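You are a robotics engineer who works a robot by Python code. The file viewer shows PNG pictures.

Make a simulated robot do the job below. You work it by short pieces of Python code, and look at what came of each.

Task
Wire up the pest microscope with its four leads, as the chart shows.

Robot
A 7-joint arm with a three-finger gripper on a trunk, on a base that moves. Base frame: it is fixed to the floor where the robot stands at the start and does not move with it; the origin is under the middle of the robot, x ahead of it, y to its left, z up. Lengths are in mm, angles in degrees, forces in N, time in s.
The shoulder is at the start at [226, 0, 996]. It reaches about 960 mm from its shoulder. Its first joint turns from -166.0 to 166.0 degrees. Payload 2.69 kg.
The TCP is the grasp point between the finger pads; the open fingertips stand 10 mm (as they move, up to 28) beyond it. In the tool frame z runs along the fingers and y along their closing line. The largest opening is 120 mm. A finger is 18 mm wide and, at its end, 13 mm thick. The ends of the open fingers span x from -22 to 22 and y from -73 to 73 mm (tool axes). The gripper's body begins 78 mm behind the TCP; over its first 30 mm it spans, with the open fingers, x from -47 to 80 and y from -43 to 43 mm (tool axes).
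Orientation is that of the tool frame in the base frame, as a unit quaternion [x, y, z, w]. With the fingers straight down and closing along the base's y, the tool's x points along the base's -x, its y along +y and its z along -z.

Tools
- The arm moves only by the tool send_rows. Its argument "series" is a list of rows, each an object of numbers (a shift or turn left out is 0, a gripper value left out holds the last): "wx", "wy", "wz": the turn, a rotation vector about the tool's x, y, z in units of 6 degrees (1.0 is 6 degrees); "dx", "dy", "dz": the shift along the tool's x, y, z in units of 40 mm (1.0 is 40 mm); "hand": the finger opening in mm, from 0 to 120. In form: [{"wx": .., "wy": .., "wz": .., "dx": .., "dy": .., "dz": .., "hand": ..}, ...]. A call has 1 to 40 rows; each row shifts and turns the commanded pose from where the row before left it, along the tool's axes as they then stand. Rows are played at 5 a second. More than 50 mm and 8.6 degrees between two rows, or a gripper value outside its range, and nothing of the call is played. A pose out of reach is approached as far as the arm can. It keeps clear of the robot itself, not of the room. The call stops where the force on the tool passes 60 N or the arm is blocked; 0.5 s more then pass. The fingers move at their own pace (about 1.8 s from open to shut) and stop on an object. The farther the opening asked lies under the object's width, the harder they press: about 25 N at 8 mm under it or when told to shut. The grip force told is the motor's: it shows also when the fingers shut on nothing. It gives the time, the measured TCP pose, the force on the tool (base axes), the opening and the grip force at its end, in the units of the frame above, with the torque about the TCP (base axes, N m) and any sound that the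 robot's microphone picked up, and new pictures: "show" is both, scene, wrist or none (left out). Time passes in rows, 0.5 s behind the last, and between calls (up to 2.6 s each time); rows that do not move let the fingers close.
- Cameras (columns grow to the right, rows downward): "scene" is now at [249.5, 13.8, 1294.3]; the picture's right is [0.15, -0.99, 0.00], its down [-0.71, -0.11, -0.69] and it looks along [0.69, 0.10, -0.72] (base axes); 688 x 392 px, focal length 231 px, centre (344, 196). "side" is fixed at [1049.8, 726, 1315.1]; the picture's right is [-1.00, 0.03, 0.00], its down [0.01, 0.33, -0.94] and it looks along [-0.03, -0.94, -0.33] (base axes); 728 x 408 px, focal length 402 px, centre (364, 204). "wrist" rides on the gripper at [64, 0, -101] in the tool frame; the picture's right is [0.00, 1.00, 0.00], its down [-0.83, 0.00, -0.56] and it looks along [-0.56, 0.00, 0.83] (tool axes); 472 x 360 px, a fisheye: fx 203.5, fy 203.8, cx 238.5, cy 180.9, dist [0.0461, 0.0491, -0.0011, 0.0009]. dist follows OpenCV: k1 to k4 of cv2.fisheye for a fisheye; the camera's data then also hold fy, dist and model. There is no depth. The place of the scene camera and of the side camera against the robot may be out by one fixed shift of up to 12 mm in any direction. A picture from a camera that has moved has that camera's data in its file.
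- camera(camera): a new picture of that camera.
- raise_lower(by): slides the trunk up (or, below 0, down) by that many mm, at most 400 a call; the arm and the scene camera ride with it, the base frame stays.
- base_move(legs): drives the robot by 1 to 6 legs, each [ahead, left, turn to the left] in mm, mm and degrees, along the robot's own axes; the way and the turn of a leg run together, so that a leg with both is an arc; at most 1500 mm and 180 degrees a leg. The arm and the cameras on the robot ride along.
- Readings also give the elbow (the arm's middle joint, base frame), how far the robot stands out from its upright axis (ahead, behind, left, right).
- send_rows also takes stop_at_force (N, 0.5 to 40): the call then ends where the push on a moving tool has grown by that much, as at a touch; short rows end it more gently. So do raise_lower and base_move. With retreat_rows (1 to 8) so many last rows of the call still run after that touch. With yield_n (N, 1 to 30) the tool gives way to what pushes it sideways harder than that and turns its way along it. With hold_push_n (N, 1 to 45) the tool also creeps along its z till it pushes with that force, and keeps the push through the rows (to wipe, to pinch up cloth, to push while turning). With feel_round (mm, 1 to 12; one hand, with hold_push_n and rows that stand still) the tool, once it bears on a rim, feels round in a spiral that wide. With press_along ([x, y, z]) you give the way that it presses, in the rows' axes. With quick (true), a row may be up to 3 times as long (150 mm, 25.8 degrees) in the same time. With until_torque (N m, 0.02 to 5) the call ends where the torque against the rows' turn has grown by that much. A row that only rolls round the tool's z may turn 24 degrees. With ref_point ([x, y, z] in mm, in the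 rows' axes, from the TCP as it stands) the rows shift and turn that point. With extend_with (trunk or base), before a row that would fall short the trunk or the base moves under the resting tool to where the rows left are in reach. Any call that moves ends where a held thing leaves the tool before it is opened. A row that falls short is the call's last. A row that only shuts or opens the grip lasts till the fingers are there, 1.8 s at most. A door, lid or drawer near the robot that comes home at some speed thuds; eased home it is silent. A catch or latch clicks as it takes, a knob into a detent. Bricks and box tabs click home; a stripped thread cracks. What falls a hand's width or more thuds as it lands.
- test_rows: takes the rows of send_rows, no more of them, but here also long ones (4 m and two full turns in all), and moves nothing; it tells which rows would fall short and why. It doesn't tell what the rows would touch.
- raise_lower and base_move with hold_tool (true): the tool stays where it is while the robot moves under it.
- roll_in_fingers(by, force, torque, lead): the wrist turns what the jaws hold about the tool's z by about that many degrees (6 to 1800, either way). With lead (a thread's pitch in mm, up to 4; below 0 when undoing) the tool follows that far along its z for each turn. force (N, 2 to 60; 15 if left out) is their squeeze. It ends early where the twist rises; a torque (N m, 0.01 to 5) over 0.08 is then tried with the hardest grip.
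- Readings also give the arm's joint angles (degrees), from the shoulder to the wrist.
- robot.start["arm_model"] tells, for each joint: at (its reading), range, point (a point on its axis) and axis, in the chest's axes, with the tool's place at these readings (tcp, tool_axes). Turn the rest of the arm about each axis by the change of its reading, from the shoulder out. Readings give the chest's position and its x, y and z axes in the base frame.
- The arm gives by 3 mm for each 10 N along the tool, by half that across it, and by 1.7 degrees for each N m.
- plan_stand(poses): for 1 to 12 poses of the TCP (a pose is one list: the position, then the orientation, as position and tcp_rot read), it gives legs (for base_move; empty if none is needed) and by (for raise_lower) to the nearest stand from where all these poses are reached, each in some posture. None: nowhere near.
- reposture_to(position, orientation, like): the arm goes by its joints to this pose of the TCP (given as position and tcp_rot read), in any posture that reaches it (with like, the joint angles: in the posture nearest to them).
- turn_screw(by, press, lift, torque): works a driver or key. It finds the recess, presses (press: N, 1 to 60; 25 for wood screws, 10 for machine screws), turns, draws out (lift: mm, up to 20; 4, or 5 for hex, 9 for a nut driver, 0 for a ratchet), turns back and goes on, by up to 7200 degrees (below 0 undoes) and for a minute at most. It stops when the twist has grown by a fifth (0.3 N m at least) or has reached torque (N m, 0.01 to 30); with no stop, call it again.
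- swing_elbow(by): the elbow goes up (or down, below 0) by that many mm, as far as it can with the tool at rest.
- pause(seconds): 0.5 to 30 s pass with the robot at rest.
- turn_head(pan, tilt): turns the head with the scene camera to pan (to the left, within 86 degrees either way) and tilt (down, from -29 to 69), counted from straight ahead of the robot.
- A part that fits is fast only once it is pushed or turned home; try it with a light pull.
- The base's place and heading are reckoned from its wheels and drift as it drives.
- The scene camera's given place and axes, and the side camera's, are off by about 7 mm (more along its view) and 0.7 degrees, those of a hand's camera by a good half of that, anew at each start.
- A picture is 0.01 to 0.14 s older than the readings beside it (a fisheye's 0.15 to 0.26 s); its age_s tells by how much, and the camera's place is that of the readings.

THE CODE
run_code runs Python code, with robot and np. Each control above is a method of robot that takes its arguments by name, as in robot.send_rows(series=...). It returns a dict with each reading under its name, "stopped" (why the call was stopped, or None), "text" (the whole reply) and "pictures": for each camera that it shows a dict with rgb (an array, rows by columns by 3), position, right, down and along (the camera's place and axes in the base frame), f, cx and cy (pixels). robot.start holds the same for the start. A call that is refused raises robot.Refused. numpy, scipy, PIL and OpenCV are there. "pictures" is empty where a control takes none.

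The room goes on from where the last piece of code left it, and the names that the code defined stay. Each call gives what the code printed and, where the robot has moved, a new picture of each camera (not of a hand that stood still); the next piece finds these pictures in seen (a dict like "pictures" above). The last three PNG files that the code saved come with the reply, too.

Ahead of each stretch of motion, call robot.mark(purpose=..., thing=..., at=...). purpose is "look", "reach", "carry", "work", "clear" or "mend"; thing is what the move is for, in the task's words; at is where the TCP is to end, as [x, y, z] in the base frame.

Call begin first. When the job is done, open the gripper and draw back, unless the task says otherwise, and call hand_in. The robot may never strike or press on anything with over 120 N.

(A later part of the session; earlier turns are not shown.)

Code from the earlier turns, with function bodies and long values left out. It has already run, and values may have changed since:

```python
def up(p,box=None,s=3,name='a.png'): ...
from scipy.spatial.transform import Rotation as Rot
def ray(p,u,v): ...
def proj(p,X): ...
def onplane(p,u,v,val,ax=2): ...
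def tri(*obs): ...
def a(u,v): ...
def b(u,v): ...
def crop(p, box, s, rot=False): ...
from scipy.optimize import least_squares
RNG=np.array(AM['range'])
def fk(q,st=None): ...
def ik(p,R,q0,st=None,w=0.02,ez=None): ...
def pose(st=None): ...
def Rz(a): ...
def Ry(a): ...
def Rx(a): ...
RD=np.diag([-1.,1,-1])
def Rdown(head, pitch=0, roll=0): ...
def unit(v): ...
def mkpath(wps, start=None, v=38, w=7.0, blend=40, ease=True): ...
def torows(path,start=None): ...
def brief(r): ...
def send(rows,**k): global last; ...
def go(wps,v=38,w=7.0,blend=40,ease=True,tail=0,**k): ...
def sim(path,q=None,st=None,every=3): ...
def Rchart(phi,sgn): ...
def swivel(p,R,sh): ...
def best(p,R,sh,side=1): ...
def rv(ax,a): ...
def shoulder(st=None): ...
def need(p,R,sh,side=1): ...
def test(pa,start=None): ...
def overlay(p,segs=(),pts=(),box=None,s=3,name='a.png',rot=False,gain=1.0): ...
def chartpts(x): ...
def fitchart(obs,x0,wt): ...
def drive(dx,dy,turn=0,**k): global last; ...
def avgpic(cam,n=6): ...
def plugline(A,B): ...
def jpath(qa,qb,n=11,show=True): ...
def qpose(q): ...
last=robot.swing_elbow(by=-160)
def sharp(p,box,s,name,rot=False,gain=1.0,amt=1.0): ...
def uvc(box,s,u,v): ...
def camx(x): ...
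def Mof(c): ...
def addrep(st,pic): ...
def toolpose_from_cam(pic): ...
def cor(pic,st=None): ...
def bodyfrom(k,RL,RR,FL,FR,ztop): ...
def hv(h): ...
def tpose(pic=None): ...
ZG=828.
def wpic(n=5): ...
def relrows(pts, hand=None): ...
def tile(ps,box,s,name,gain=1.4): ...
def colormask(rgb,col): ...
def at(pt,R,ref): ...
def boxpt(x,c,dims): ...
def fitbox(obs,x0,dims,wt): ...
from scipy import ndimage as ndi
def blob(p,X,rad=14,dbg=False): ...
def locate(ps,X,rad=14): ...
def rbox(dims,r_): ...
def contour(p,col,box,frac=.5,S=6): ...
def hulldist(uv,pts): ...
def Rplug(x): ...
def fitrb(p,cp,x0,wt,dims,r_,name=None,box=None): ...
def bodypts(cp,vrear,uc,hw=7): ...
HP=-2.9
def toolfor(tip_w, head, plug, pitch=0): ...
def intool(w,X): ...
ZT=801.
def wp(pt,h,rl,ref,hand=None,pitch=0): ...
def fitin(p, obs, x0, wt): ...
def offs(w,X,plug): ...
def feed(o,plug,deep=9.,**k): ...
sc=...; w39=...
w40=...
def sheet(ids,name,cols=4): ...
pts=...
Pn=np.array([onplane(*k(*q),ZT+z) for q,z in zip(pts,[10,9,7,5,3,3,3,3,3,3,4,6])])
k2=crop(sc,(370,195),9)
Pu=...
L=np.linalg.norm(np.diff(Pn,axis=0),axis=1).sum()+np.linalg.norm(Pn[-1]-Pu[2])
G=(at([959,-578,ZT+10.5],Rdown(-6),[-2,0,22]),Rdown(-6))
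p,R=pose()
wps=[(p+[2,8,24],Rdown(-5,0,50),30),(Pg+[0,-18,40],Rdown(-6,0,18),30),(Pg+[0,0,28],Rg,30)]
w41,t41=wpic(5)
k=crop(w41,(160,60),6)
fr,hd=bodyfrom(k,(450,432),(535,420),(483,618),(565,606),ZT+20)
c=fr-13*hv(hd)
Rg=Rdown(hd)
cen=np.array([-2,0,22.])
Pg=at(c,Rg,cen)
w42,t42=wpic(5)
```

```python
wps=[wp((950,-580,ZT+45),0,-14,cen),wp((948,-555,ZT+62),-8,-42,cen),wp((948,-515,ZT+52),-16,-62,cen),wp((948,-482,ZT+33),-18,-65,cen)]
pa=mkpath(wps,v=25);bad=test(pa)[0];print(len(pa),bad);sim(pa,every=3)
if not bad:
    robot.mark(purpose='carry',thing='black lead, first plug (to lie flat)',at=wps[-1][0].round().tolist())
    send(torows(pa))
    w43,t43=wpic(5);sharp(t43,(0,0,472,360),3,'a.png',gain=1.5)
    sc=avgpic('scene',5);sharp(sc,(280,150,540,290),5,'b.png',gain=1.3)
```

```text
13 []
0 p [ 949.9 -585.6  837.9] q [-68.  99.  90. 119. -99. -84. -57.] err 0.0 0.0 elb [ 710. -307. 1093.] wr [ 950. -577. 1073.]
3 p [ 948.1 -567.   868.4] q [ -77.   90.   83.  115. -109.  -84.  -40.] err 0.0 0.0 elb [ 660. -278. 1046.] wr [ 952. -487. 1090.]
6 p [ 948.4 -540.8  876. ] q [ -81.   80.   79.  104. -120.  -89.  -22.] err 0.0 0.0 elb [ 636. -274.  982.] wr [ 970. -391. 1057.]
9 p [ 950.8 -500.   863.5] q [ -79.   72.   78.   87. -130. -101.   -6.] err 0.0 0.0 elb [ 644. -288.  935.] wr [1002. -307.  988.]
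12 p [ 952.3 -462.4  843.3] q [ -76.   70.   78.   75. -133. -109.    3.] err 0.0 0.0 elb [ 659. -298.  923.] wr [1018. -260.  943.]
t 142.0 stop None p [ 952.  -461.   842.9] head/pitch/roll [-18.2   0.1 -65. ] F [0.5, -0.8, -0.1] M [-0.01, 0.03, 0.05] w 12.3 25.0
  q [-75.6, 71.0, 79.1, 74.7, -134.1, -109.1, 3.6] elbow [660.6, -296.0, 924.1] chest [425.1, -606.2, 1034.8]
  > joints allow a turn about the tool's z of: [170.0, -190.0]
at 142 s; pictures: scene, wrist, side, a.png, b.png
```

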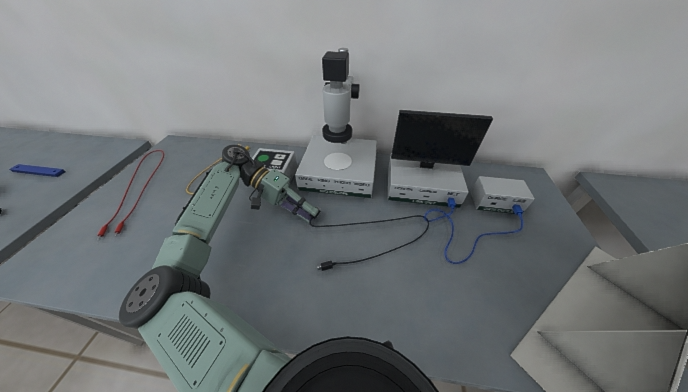

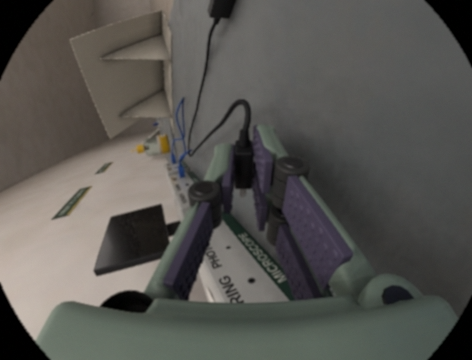

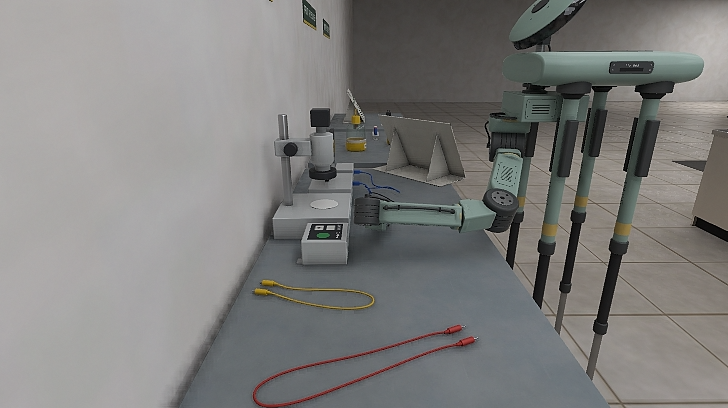

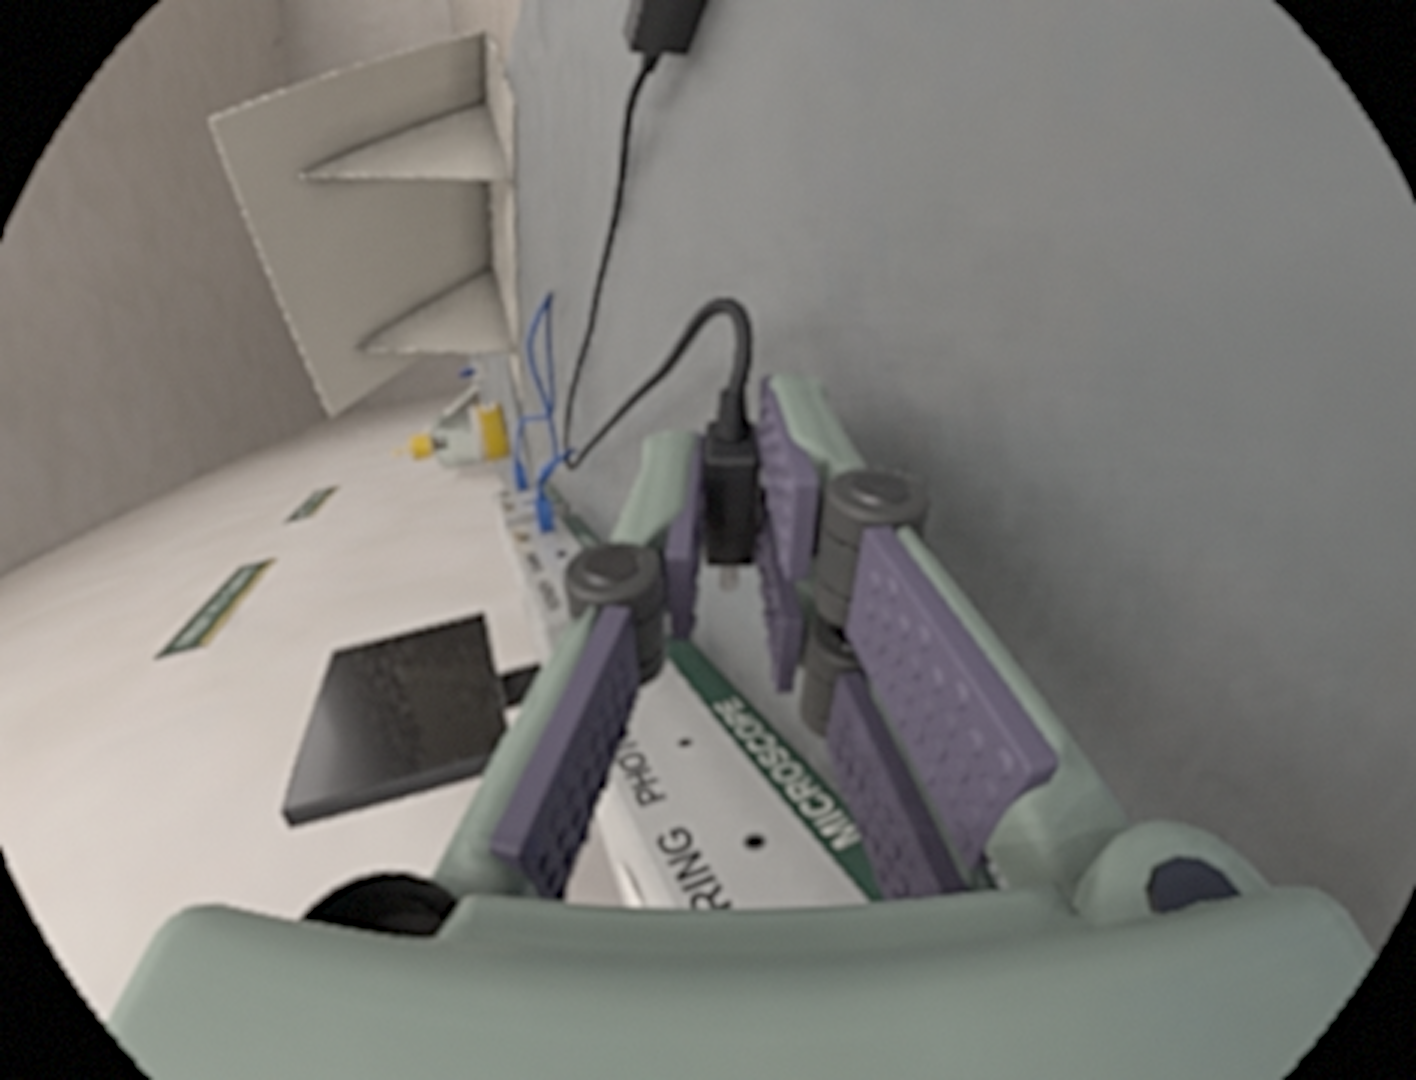

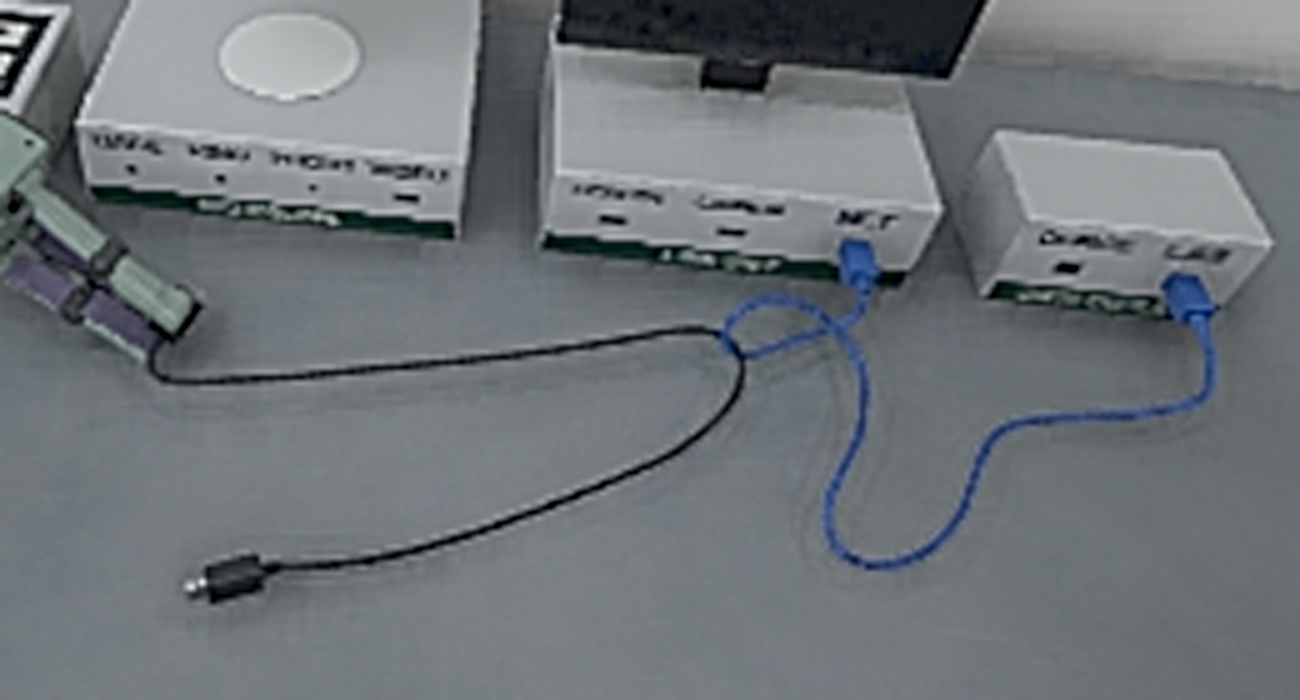

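```python
p,R=pose()
R1=Rdown(-14,0,-66)
P1=np.array([950,-483,836.0])
robot.mark(purpose='carry',thing='black lead, first plug (to lie flat)',at=P1.round().tolist())
r=go([(P1,R1)],v=9,stop_at_force=6)
if r['stopped'] is None:
    p,R=pose();side=hv(-14+90)
    robot.mark(purpose='clear',thing='black lead, first plug',at=(p+side*26).round().tolist())
    send([{'hand':21}])
    r=go([(p+side*26+[-6,0,0],R)],v=8,stop_at_force=6)
    w44,t44=wpic(5);sharp(t44,(140,40,340,220),5,'a.png',gain=1.5)
```

```text
t 143.6 stop None p [ 951.1 -483.4  836.6] head/pitch/roll [-13.9  -0.4 -66.4] F [0.7, 1.1, -0.4] M [0.02, 0.01, 0.0] w 12.3 25.0
  q [-78.5, 68.7, 80.2, 80.5, -134.1, -103.1, -0.8] elbow [640.4, -295.6, 909.4] chest [424.4, -606.5, 1035.9]
  > joints allow a turn about the tool's z of: [180.0, -190.0]
t 144.2 stop None p [ 951.  -483.4  836.6] head/pitch/roll [-13.9  -0.4 -66.4] F [0.4, 0.9, 0.3] M [0.0, 0.03, 0.02] w 21.3 0.1
  q [-78.5, 68.7, 80.2, 80.5, -134.1, -103.1, -0.9] elbow [640.4, -295.6, 909.4] chest [424.4, -606.5, 1035.9]
  > mean force: [-0.08, 0.25, -0.34]
  > joints allow a turn about the tool's z of: [180.0, -190.0]
t 146.0 stop None p [ 949.9 -460.   836.6] head/pitch/roll [-13.9  -0.4 -66.4] F [-0.1, -0.4, 0.1] M [0.0, -0.02, -0.02] w 21.3 0.1
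  q [-78.3, 69.1, 79.2, 76.5, -133.9, -106.4, 1.2] elbow [643.7, -296.6, 916.5] chest [424.4, -606.5, 1035.9]
  > joints allow a turn about the tool's z of: [170.0, -190.0]
at 146 s; pictures: scene, wrist, side, a.png
```

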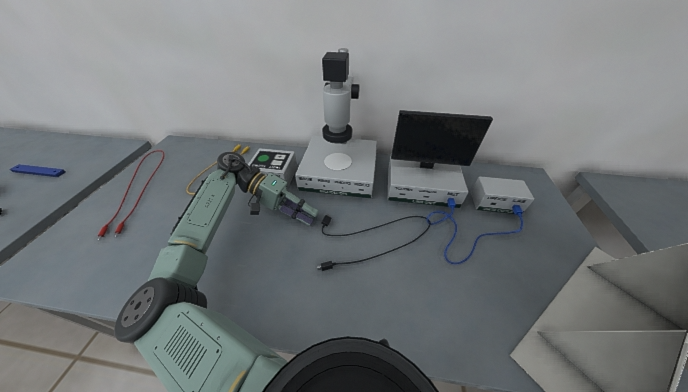

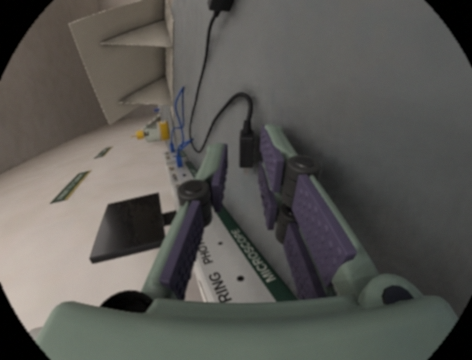

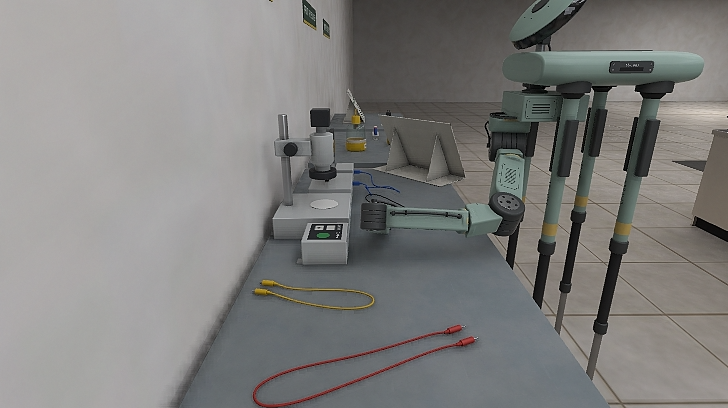

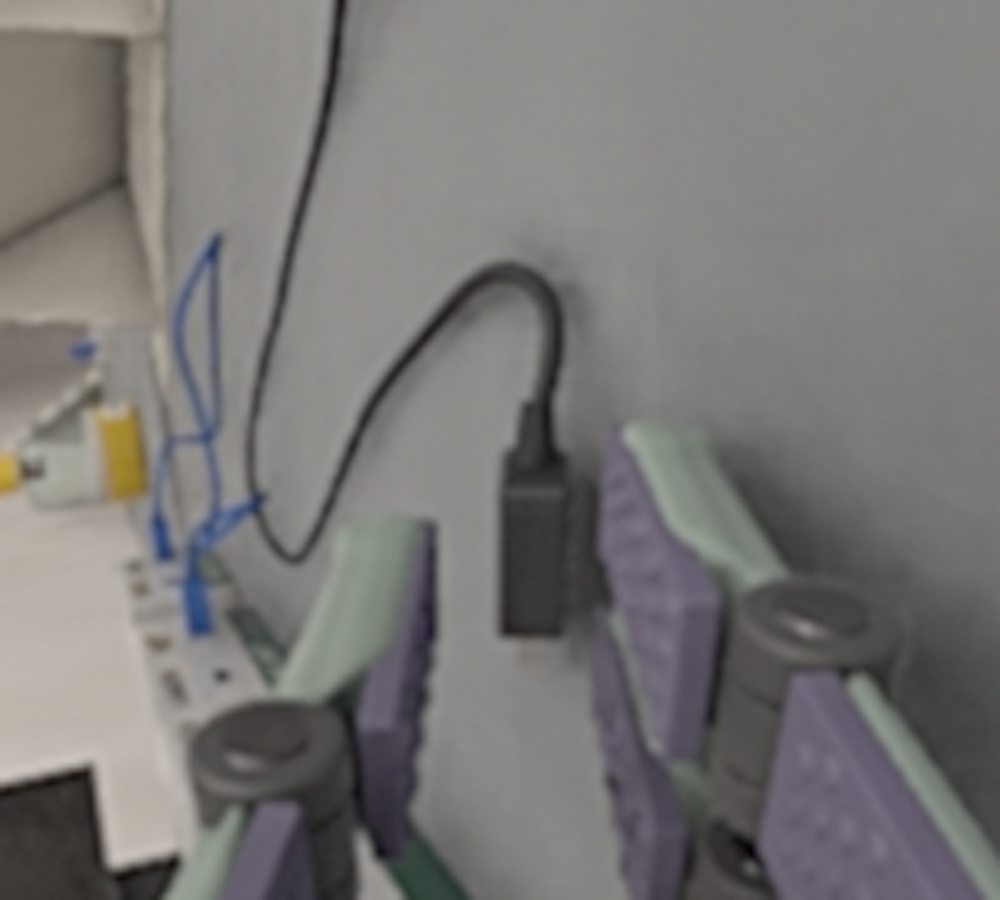

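```python
k=crop(w44,(140,40),5)
obs=[((-1,1,1),k(502,488)),((-1,1,-1),k(566,492)),((1,1,1),k(502,634)),((1,1,-1),k(562,636)),((-1,-1,1),k(512,446)),((-1,-1,-1),k(560,450))]
dims=(25,20,10.2)
x=fitbox(obs,np.array([950,-515,ZT+9,-14,0,25.]),dims,np.array([.01,.01,.6,.01,.05,.01]))
p,R=pose()
hd=x[3];Rg=Rdown(hd);c=np.array([x[0],x[1],ZT+9]);Pg=at(c,Rg,[-12,0,20])
wps=[(p+[-3,-6,24],Rdown(-14,0,-50),36),(Pg+[0,16,42],Rdown(hd,0,-18),36),(Pg+[0,0,28],Rg,36)]
robot.mark(purpose='reach',thing='black lead, first plug',at=Pg.round().tolist())
go(wps)
w45,t45=wpic(5);sharp(t45,(160,70,340,230),6,'a.png',gain=1.6)
```

```text
[ 946.5 -512.8  809.4  -12.8    0.3   26.7] res [-0.3  0.3  0.4 -0.2 -0.4 -0.1  0.1 -0.1 -1.2  0.4  1.2 -0.2]
t 148.7 stop None p [ 935.4 -509.5  857.9] head/pitch/roll [-12.6   0.2   0.3] F [-0.3, -0.8, 0.4] M [-0.04, -0.01, 0.01] w 36.4 0.0
  q [-76.9, 96.5, 85.1, 119.0, -97.8, -91.1, -32.8] elbow [657.5, -277.4, 1080.5] chest [424.2, -608.1, 1038.3]
  > joints allow a turn about the tool's z of: [200.0, -140.0]
at 149 s; pictures: scene, wrist, side, a.png
```

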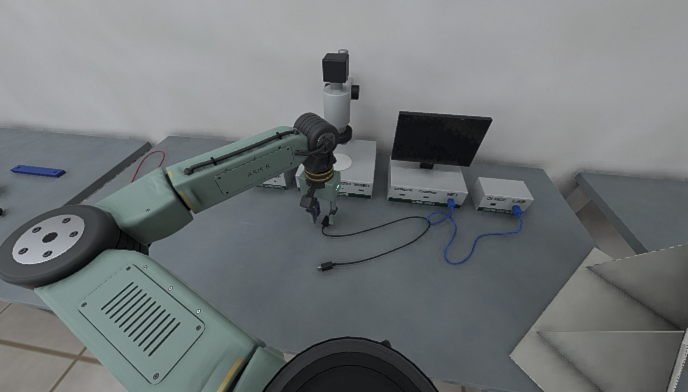

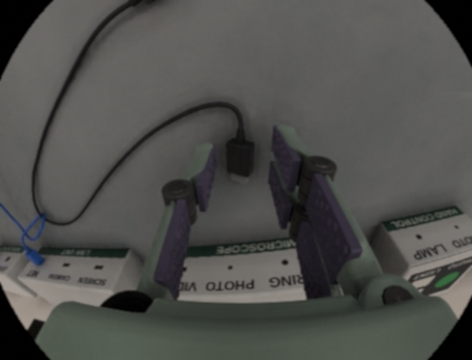

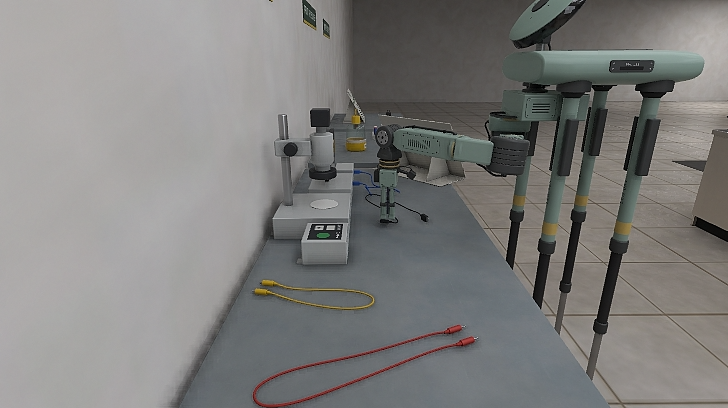

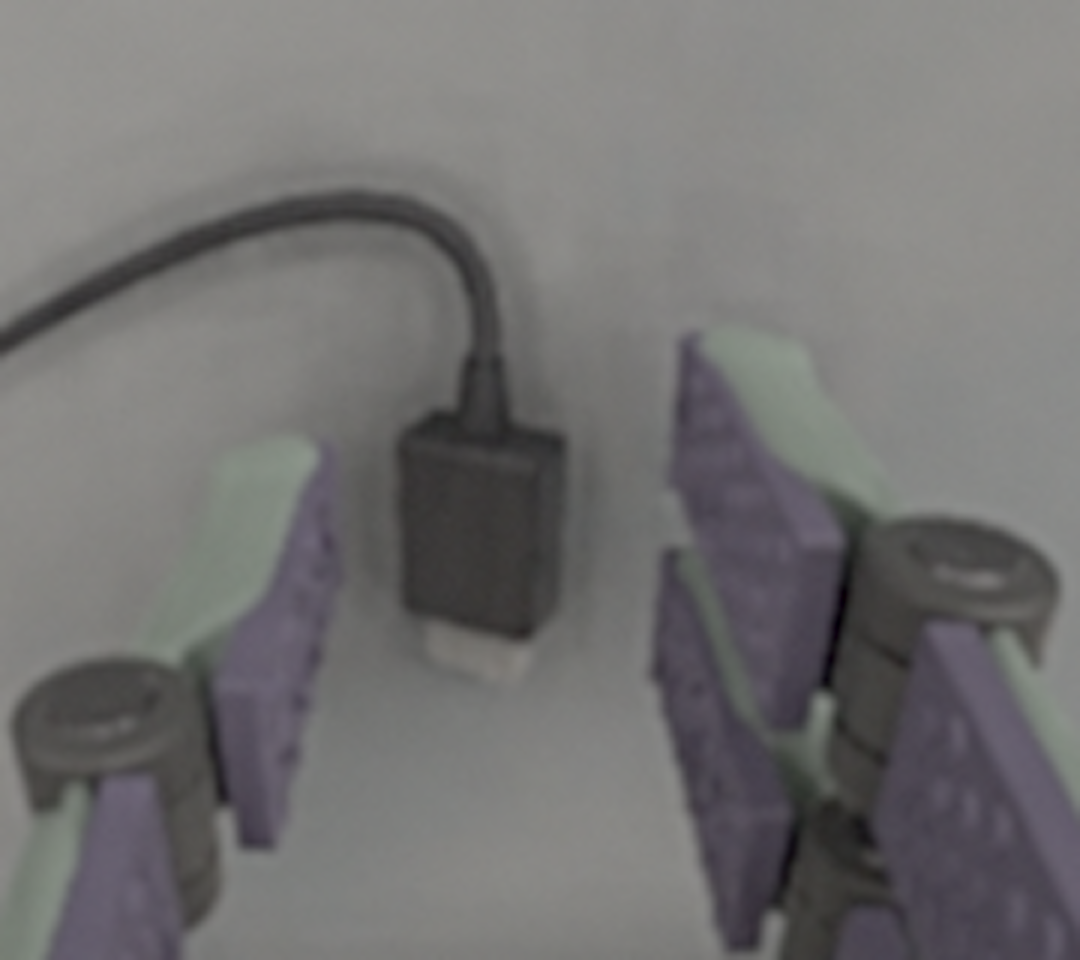

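```python
k4=crop(w44,(140,40),5);k5=crop(w45,(160,70),6)
obs=[((-1,1,1),k4(502,488)),((-1,1,-1),k4(566,492)),((1,1,1),k4(502,634)),((1,1,-1),k4(562,636)),
     ((-1,-1,1),k5(399,437)),((-1,1,1),k5(538,468)),((1,-1,1),k5(404,608)),((1,1,1),k5(530,641)),((-1,1,-1),k5(569,436)),((1,1,-1),k5(559,606)),((-1,-1,-1),k5(438,410))]
def f(x): return np.concatenate([proj(o[0],boxpt(x,c,x[6:9]))-np.array(o[1:]) for c,o in obs])
s_=least_squares(f,np.r_[x,25,20,10.2]);print(s_.x.round(2).tolist(),s_.fun.round(1))
xb=s_.x
x5=fitbox(obs[4:],xb[:6].copy(),xb[6:9],np.array([.01,.01,.6,.01,.02,.01]))
for X in ([1059,-603,835.5],[1062,-545,835.5],[1065,-487,835.5],[1073,-325,835.5]):
    b=blob(w45,np.array(X),8)
    if b is not None: print(X,b,onplane(w45,*b[0],835.5))
```

```text
[947.45, -514.48, 808.88, -12.75, 0.4, 25.89, 25.39, 18.81, 10.09] [-0.2  0.8  0.1  0.2 -0.3  0.4 -0.1  0.2  0.2 -0.1 -0.2 -0.6  0.1 -0.2  0.  -0.2 -0.2 -0.2 -0.  -0.3 -0.2 -0.1]
[ 947.5 -514.5  809.1  -13.     0.9   26. ] res [ 0.3  0.1 -0.1 -0.2  0.1 -0.1 -0.   0.1 -0.1  0.1 -0.  -0.1 -0.1  0. ]
[1059, -603, 835.5] (array([179.6, 271. ]), np.float32(129.49463)) [1055.9 -606.6  835.5]
[1062, -545, 835.5] (array([229.8, 266.9]), np.float32(30.122204)) [1056.  -548.9  835.5]
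[1065, -487, 835.5] (array([284.5, 261.8]), np.float32(32.182575)) [1061.  -491.9  835.5]
[1073, -325, 835.5] (array([418.4, 236.4]), np.float32(23.446789)) [1074.9 -326.6  835.5]
at 149 s; pictures: none, as the robot has not moved
```

```python
dimsB=np.array([25.4,18.8,10.1])
hd=-12.9;Rg=Rdown(hd);c=np.array([947.5,-514.5,809.]);Pg=at(c,Rg,[-12,0,21]);print(Pg)
robot.mark(purpose='reach',thing='black lead, first plug',at=Pg.round().tolist())
r=go([(Pg+[0,0,14],Rg,32),(Pg,Rg,32)],v=10,w=4,blend=6)
w46,t46=wpic(5)
send([{'hand':0}])
w47,t47=wpic(6);sharp(t47,(195,120,295,220),10,'a.png',gain=1.8)
```

```text
[ 935.8 -511.8  830. ]
t 150.1 stop None p [ 935.3 -511.9  829.9] head/pitch/roll [-13.1  -0.    0.1] F [0.4, -0.6, -0.1] M [0.03, 0.01, -0.01] w 32.6 0.0
  q [-76.7, 95.5, 88.4, 119.6, -95.4, -88.7, -32.8] elbow [659.9, -278.9, 1071.0] chest [424.7, -607.3, 1034.7]
  > joints allow a turn about the tool's z of: [200.0, -140.0]
t 150.9 stop None p [ 935.3 -511.9  829.9] head/pitch/roll [-13.1  -0.    0.1] F [-0.2, 0.1, 0.7] M [-0.02, 0.01, 0.0] w 24.1 24.3
  q [-76.7, 95.5, 88.4, 119.5, -95.4, -88.7, -32.8] elbow [659.9, -278.9, 1071.0] chest [424.7, -607.3, 1034.7]
  > mean force: [0.14, -0.11, 0.07]
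  > joints allow a turn about the tool's z of: [200.0, -140.0]
at 151 s; pictures: scene, wrist, side, a.png
```

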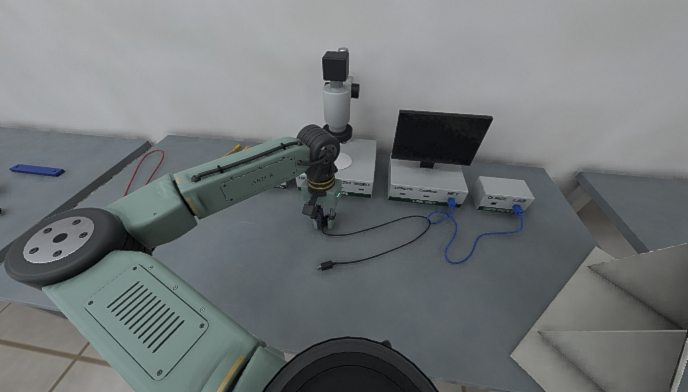

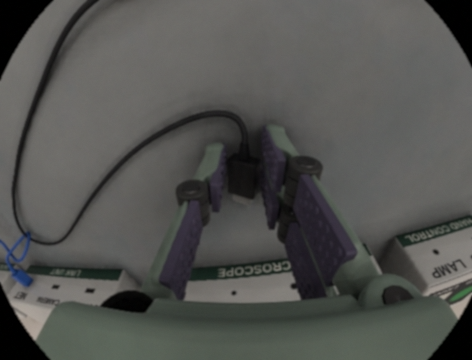

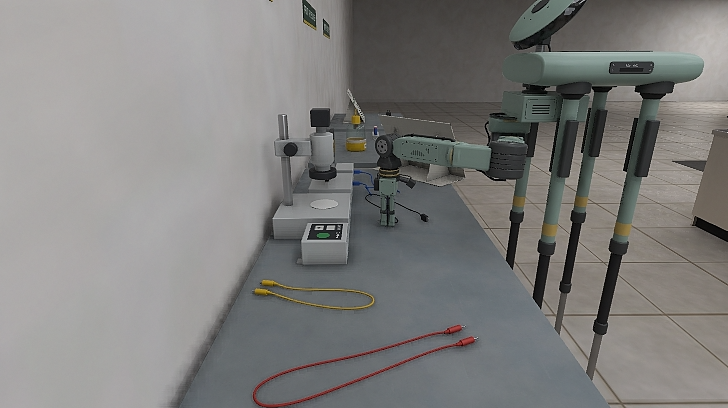

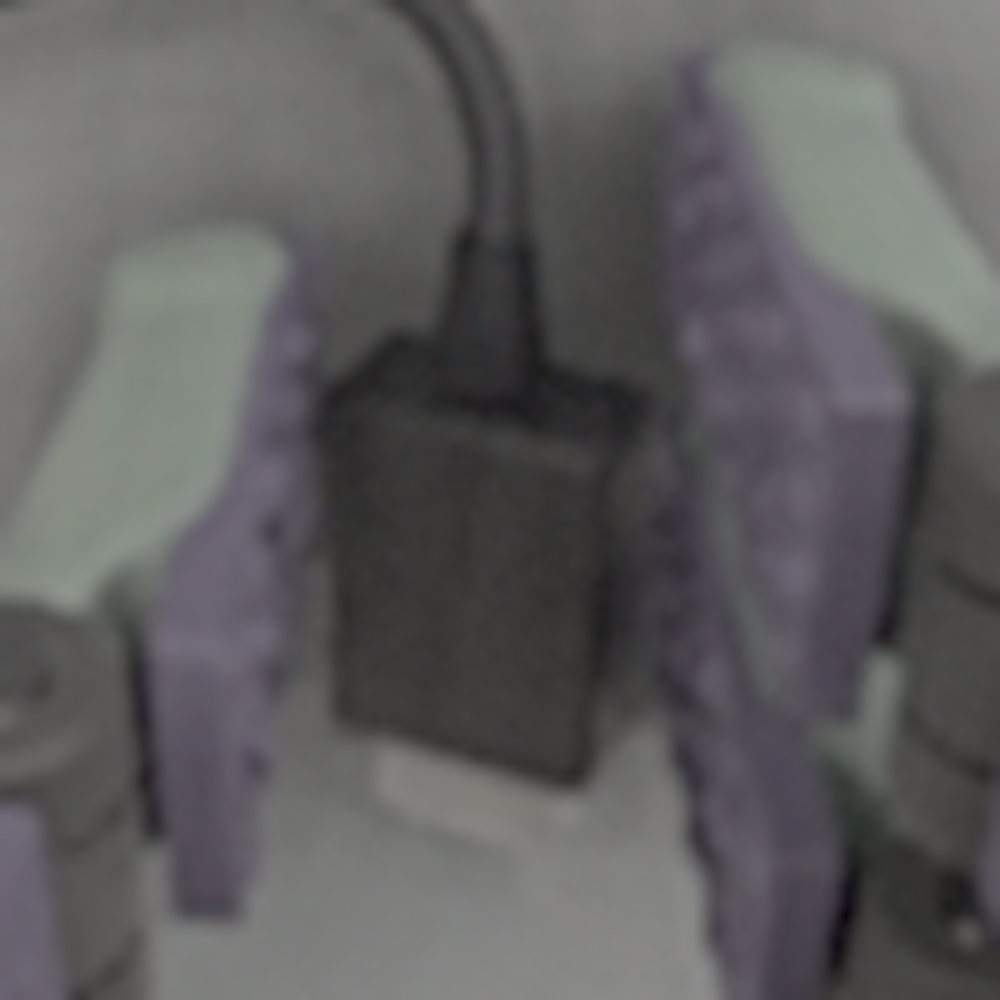

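```python
k=crop(w47,(195,120),10)
obs=[((-1,-1,1),k(322,402)),((-1,1,1),k(606,462)),((1,-1,1),k(335,718)),((1,1,1),k(585,792)),((-1,1,-1),k(655,392)),((1,1,-1),k(652,715)),((-1,-1,-1),k(398,335))]
x0=np.array([947.5,-514.5,809.,-13,0.5,26.])
xg=fitbox(obs,x0,dimsB,np.array([.01,.01,1.0,.01,.1,.01]))
# nose from w45 and w47
k5=crop(w45,(160,70),6)
def nosept(x,c,n): return np.array(x[:3])+Rz(x[3])@Ry(x[4])@Rx(x[5])@np.array([dimsB[0]/2+n[0],c[0]*n[1]/2,c[1]*n[2]/2])
no=[(xg,(-1,1),k(375,800)),(xg,(1,1),k(535,855)),(xg,(1,-1),k(582,820)),(x5,(-1,1),k5(424,660)),(x5,(1,1),k5(510,682)),(x5,(1,-1),k5(533,660))]
s_=least_squares(lambda n:np.concatenate([proj(o[0],nosept(x,c,n))-np.array(o[1:]) for x,c,o in no]),[10,14,4.5]);print('nose',s_.x,s_.fun.round(1))
NL=s_.x[0]
def mkplug(w,x,L):
    Rb=Rz(x[3])@Ry(x[4])@Rx(x[5]);return dict(R=w['tR'].T@Rb@np.diag([1.,-1,-1]),tip=intool(w,np.array(x[:3])+Rb@np.array([L,0,0])))
plug=mkplug(w47,xg,dimsB[0]/2+NL);print(plug)
Pt,Rt=toolfor([1040,-606,835.5],HP,plug);print(Pt,Rot.from_matrix(Rt@RD).as_euler('ZYX',degrees=True)*[1,-1,1])
sharp(t46,(195,120,295,220),10,'a.png',gain=1.8);sharp(t45,(150,240,310,300),7,'b.png',gain=1.4)
```

```text
[ 946.9 -514.3  809.3  -12.2   -0.3   26.3] res [ 0.5 -0.1 -0.6 -0.   0.6  0.2  0.2 -0.1  0.4  0.  -1.1 -0.4  0.1  0.3]
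nose [ 8.6 12.9  6.7] [ 1.7  1.2  1.9  0.6  0.8 -1.2  0.9 -0.3  0.4  0.  -0.2 -0.4]
{'R': array([[-1. , -0. ,  0. ],
       [ 0. , -0.9,  0.4],
       [-0. ,  0.4,  0.9]]), 'tip': array([-33.5,   0.7,  20.4])}
[1007.1 -595.4  854. ] [ -3.8   0.2 -26.1]
at 151 s; pictures: a.png, b.png
```

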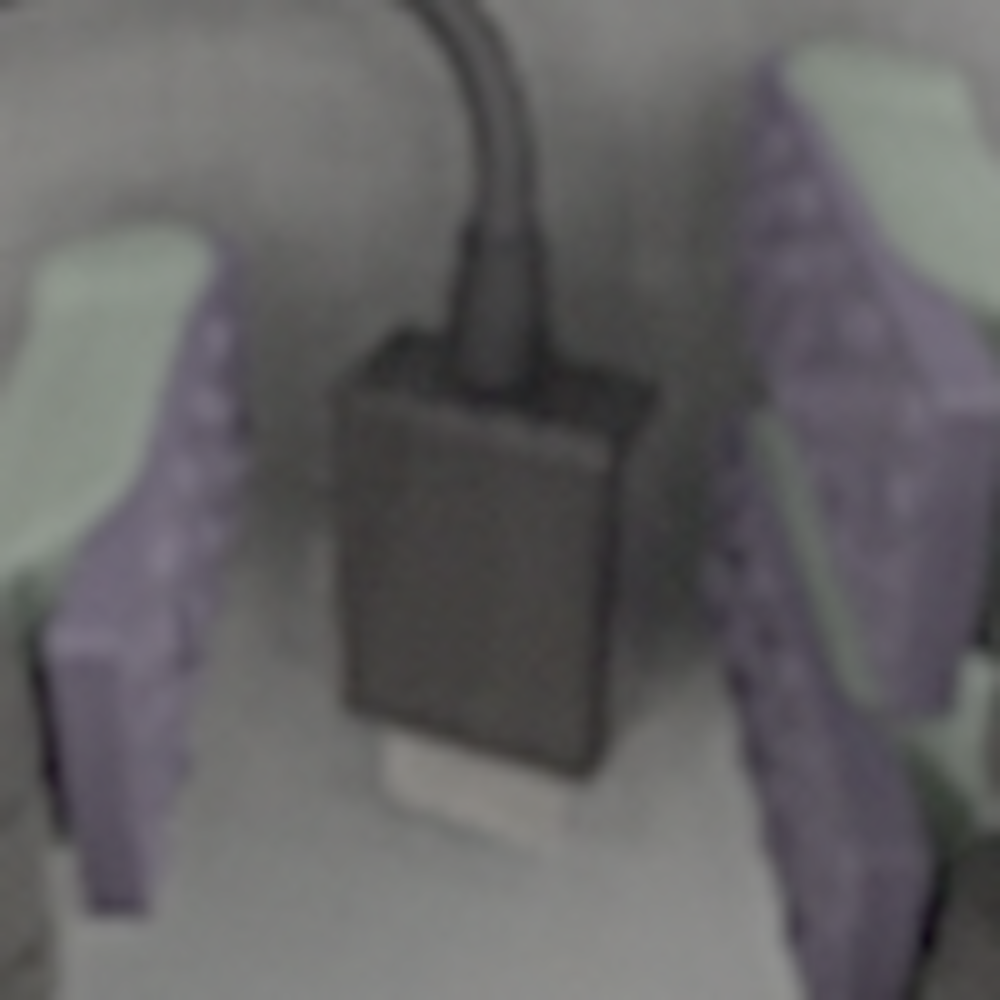

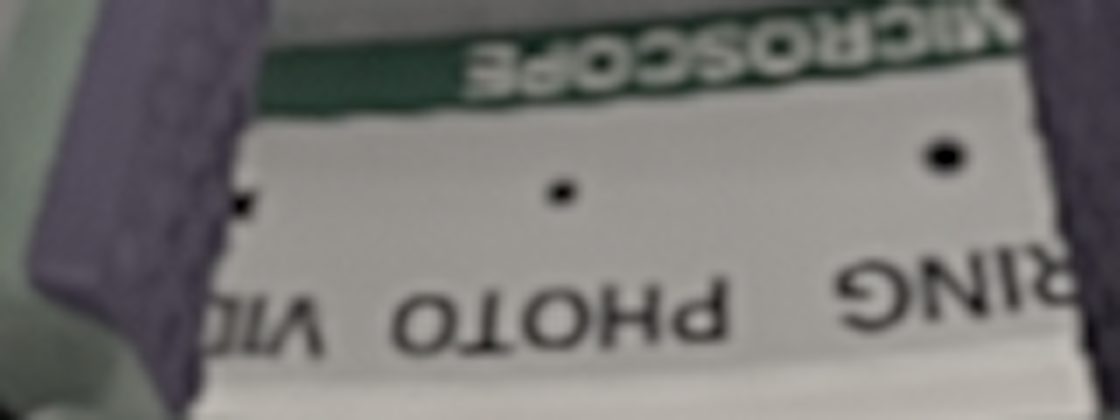

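```python
V=locate([w39,w41,w42],np.array([1053,-605,836.]),11)
PH=locate([w43,w44,w45,w46,w47],np.array([1056,-549,835.5]),7)
RI=locate([w43,w44,w45],np.array([1061,-492,835.5]),8)
for nm,X,ws in (('V',V,[w39,w41,w42]),('PH',PH,[w43,w44,w45,w46,w47]),('RI',RI,[w43,w44,w45])):
    print(nm,[onplane(w,*blob(w,X,9)[0],835.5).round(1).tolist() for w in ws])
# panel direction from the green strip's upper edge in w41/w42/w45/w47
def stripline(w,ys,x0):
    g=w['f32'];G=g[...,1]-(g[...,0]+g[...,2])/2;L=g.mean(2);out=[]
    for y in ys:
        zs=np.arange(810,830,.25);P=np.array([[x0+(y+549)*0.06,y,z] for z in zs]);uv=proj(w,P)
        v=ndi.map_coordinates(L,[uv[:,1],uv[:,0]],order=1);gg=ndi.map_coordinates(G,[uv[:,1],uv[:,0]],order=1)
        if gg.max()<10: continue
        d=np.gradient(ndi.gaussian_filter1d(v,2));i=np.argmax(d)
        if v[-1]>110: out.append(onplane(w,*uv[i],ZT+17))
    return np.array(out)
for w in (w41,w42,w45,w47):
    Q=stripline(w,np.arange(-630,-400,6),1056)
    a=np.polyfit(Q[:,1],Q[:,0],1);r_=Q[:,0]-np.polyval(a,Q[:,1]);m=np.abs(r_-np.median(r_))<1.2;a=np.polyfit(Q[m,1],Q[m,0],1)
    print(len(Q),m.sum(),'heading %.2f'%-np.degrees(np.arctan(a[0])),np.polyval(a,-549),Q[m,1].min(),Q[m,1].max())
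```

```text
blob [244.1 244.6] area 68 pred [244.3 241.3]
  blob [234.3 252. ] area 77 pred [236.1 252.2]
  blob [212.4 277. ] area 98 pred [214.  276.2]
[1054.4 -606.9  836. ] [1.2 1.1 0.5]
  blob [228. 247.] area 17 pred [228.3 247.5]
  blob [220.  242.9] area 17 pred [219.  240.7]
  blob [229.8 267. ] area 19 pred [229.7 266.8]
  blob [233.4 291.6] area 22 pred [232.2 291.7]
  blob [233.4 292.5] area 22 pred [232.1 291.7]
[1056.7 -548.3  835.5] [1.7 1.7 0.8 0.4 0.7]
  blob [251.1 280.1] area 31 pred [251.6 281.7]
  blob [240.1 278.1] area 31 pred [238.9 276.7]
  blob [284.5 261.9] area 29 pred [284.4 261.8]
[1061.  -491.8  835.3] [1.6 1.6 0.3]
V [[1060.0, -604.5, 835.5], [1053.1, -606.8, 835.5], [1055.5, -606.5, 835.5]]
PH [[1055.9, -550.0, 835.5], [1056.9, -545.7, 835.5], [1056.2, -548.9, 835.5], [1055.9, -547.8, 835.5], [1058.0, -548.2, 835.5]]
RI [[1059.5, -492.7, 835.5], [1060.0, -489.0, 835.5], [1061.1, -491.8, 835.5]]
12 12 heading -2.40 1057.1837950829697 -624.510969603597 -438.2589010526955
8 8 heading -2.83 1059.988228880894 -606.2878455483054 -423.2690297580718
3 3 heading -5.03 1058.660734470167 -588.8361675308057 -576.8650625462502
Traceback (most recent call last):
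  File "code105", line 18, in <module>
    a=np.polyfit(Q[:,1],Q[:,0],1);r_=Q[:,0]-np.polyval(a,Q[:,1]);m=np.abs(r_-np.median(r_))<1.2;a=np.polyfit(Q[m,1],Q[m,0],1)
                 ~^^^^^
IndexError: too many indices for array: array is 1-dimensional, but 2 were indexed
at 151 s; pictures: none, as the robot has not moved
```

```python
VID=np.array([1054.5,-606.5,835.5])
Pt,Rt=toolfor(VID+10*hv(HP),HP,plug)
q,e,er,pts=ik(Pt,Rt,np.array(last['joint angles'],float));print(Pt,q.round(),pts[3].round(),pts[5].round())
sc3=avgpic('scene',6);sd3=avgpic('side',6)
q0=np.array(last['joint angles'],float);_,_,pts0=fk(q0);print('wrist now',pts0[5])
def circ(c,r,n=24,a=(1,0,0),b=(0,1,0)):
    P=[np.array(c)+r*(np.cos(t)*np.array(a)+np.sin(t)*np.array(b)) for t in np.linspace(0,2*np.pi,n+1)];return list(zip(P[:-1],P[1:]))
segs=circ((1140,-520,980),45)+circ((1140,-520,1090),38)+circ((1140,-520,866),40)
overlay(sc,segs,[VID,PH,RI],(280,40,400,210),7,'a.png',gain=1.2)
overlay(sd3,segs,[VID,PH,RI,pts0[5],pose()[0]],(270,100,430,240),7,'b.png',gain=1.2)
overlay(w40,segs,[VID],(300,180,472,360),6,'c.png',gain=1.2)
```

```text
[1031.6 -596.4  854. ] [ -64.   86.   82.   97. -109.  -84.  -32.] [ 728. -314. 1014.] [1038. -493. 1065.]
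wrist now [ 935.1 -512.4 1065.2]
at 151 s; pictures: a.png, b.png, c.png
```

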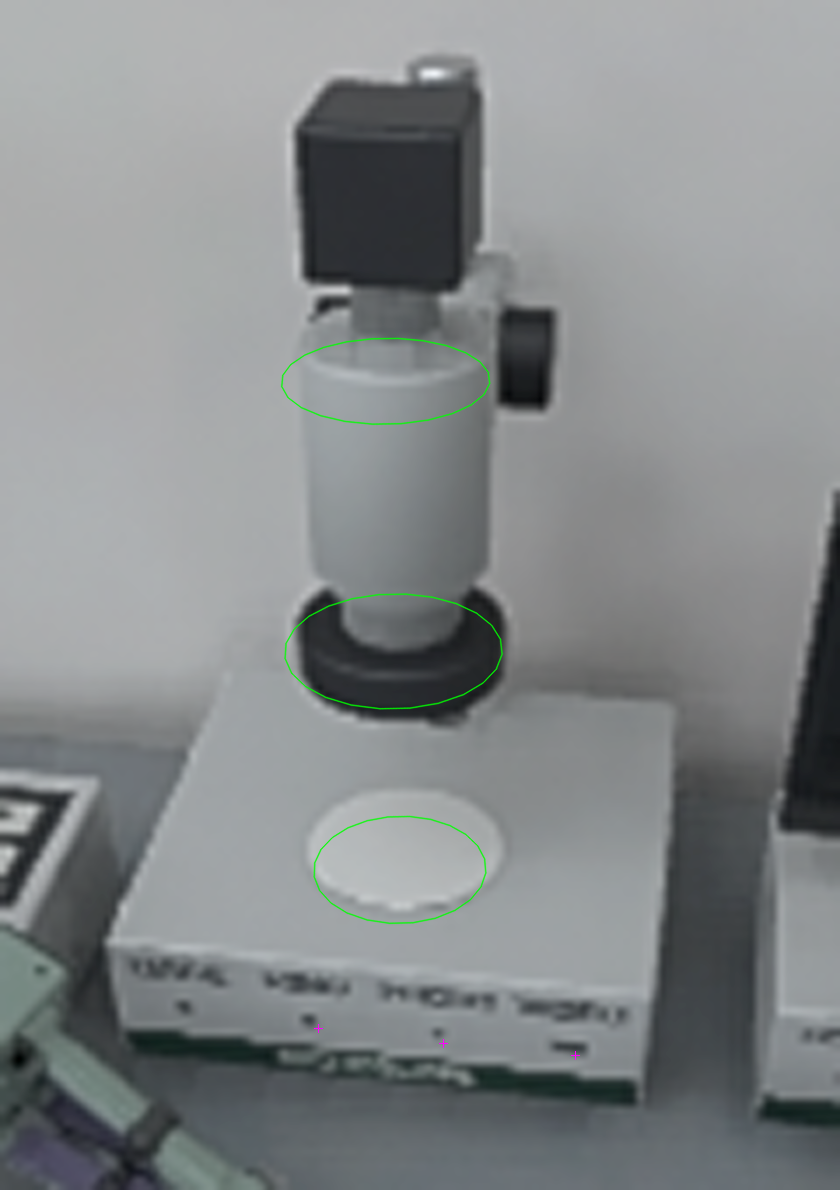

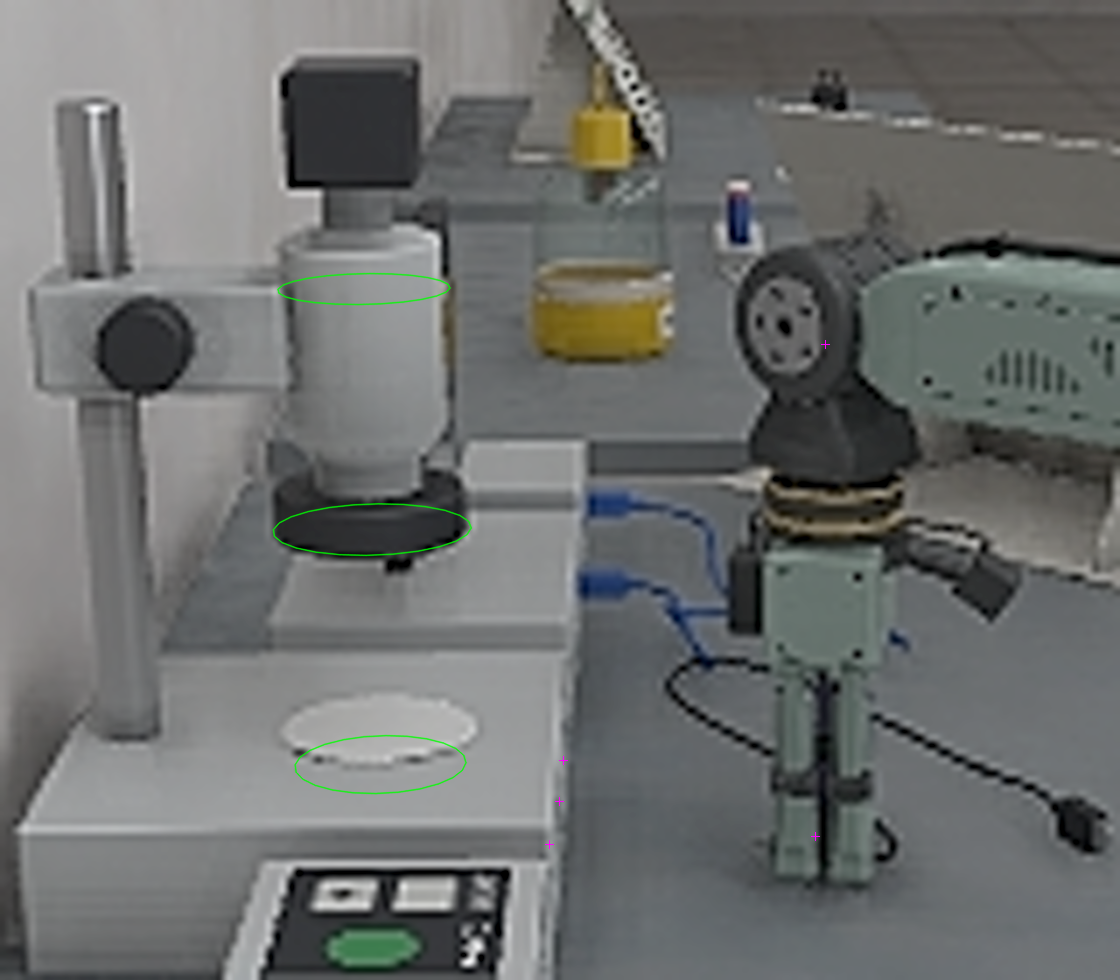

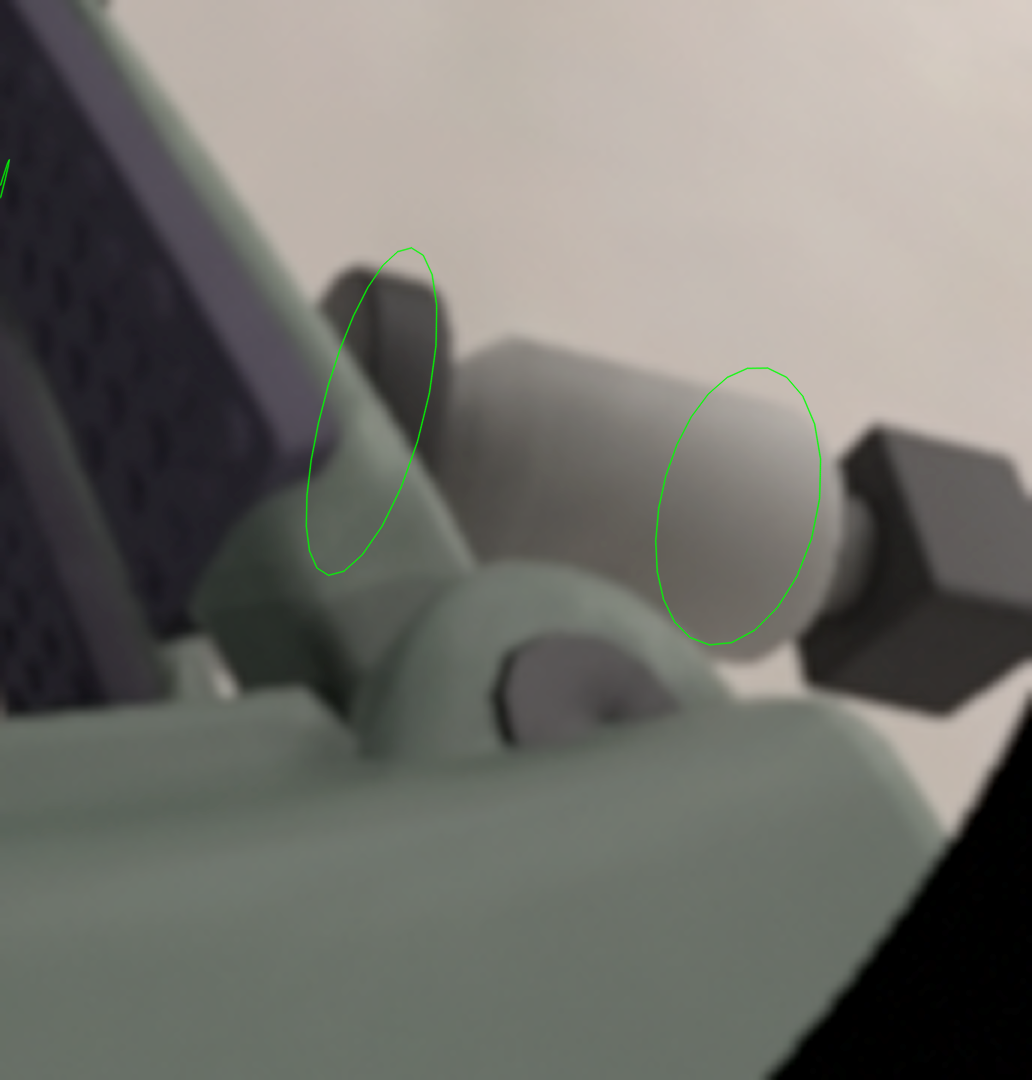

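```python
p,R=pose()
Pt,Rt=toolfor(VID-14*hv(HP),HP,plug)
Pm,Rm=toolfor(VID-62*hv(HP)+[0,45,2],HP-3,plug)
wps=[(p+[4,-4,20],Rdown(-11,0,-6)),(Pm,Rot.from_rotvec(.75*Rot.from_matrix(Rt@R.T).as_rotvec()).as_matrix()@R),(Pt-18*hv(HP),Rt),(Pt,Rt)]
pa=mkpath(wps,v=18,w=5,blend=18);print(len(pa),test(pa)[0])
robot.mark(purpose='carry',thing='black lead, plug to Microscope VIDEO',at=Pt.round().tolist())
send(torows(pa))
w48,t48=wpic(6)
b=blob(w48,VID,12);print(b,proj(w48,VID));X=onplane(w48,*b[0],835.5);print(X,offs(w48,X,plug),offs(w48,VID,plug))
sharp(t48,(190,130,300,240),9,'a.png',gain=1.6)
```

```text
11 []
t 153.5 stop None p [1008.1 -595.3  853.9] head/pitch/roll [ -3.7   0.2 -26.1] F [0.2, -0.4, 0.1] M [0.04, 0.0, 0.01] w 24.1 25.1
  q [-67.8, 85.5, 82.4, 102.7, -108.7, -83.4, -34.0] elbow [707.5, -302.3, 1014.4] chest [424.7, -607.4, 1038.9]
  > joints allow a turn about the tool's z of: [210.0, -160.0]
(array([243. , 217.8]), np.float32(98.7478)) [244.  214.5]
[1058.3 -607.5  835.5] [17.8  0.5  0.1] [14.  -0.3  0.1]
at 153 s; pictures: scene, wrist, side, a.png
```

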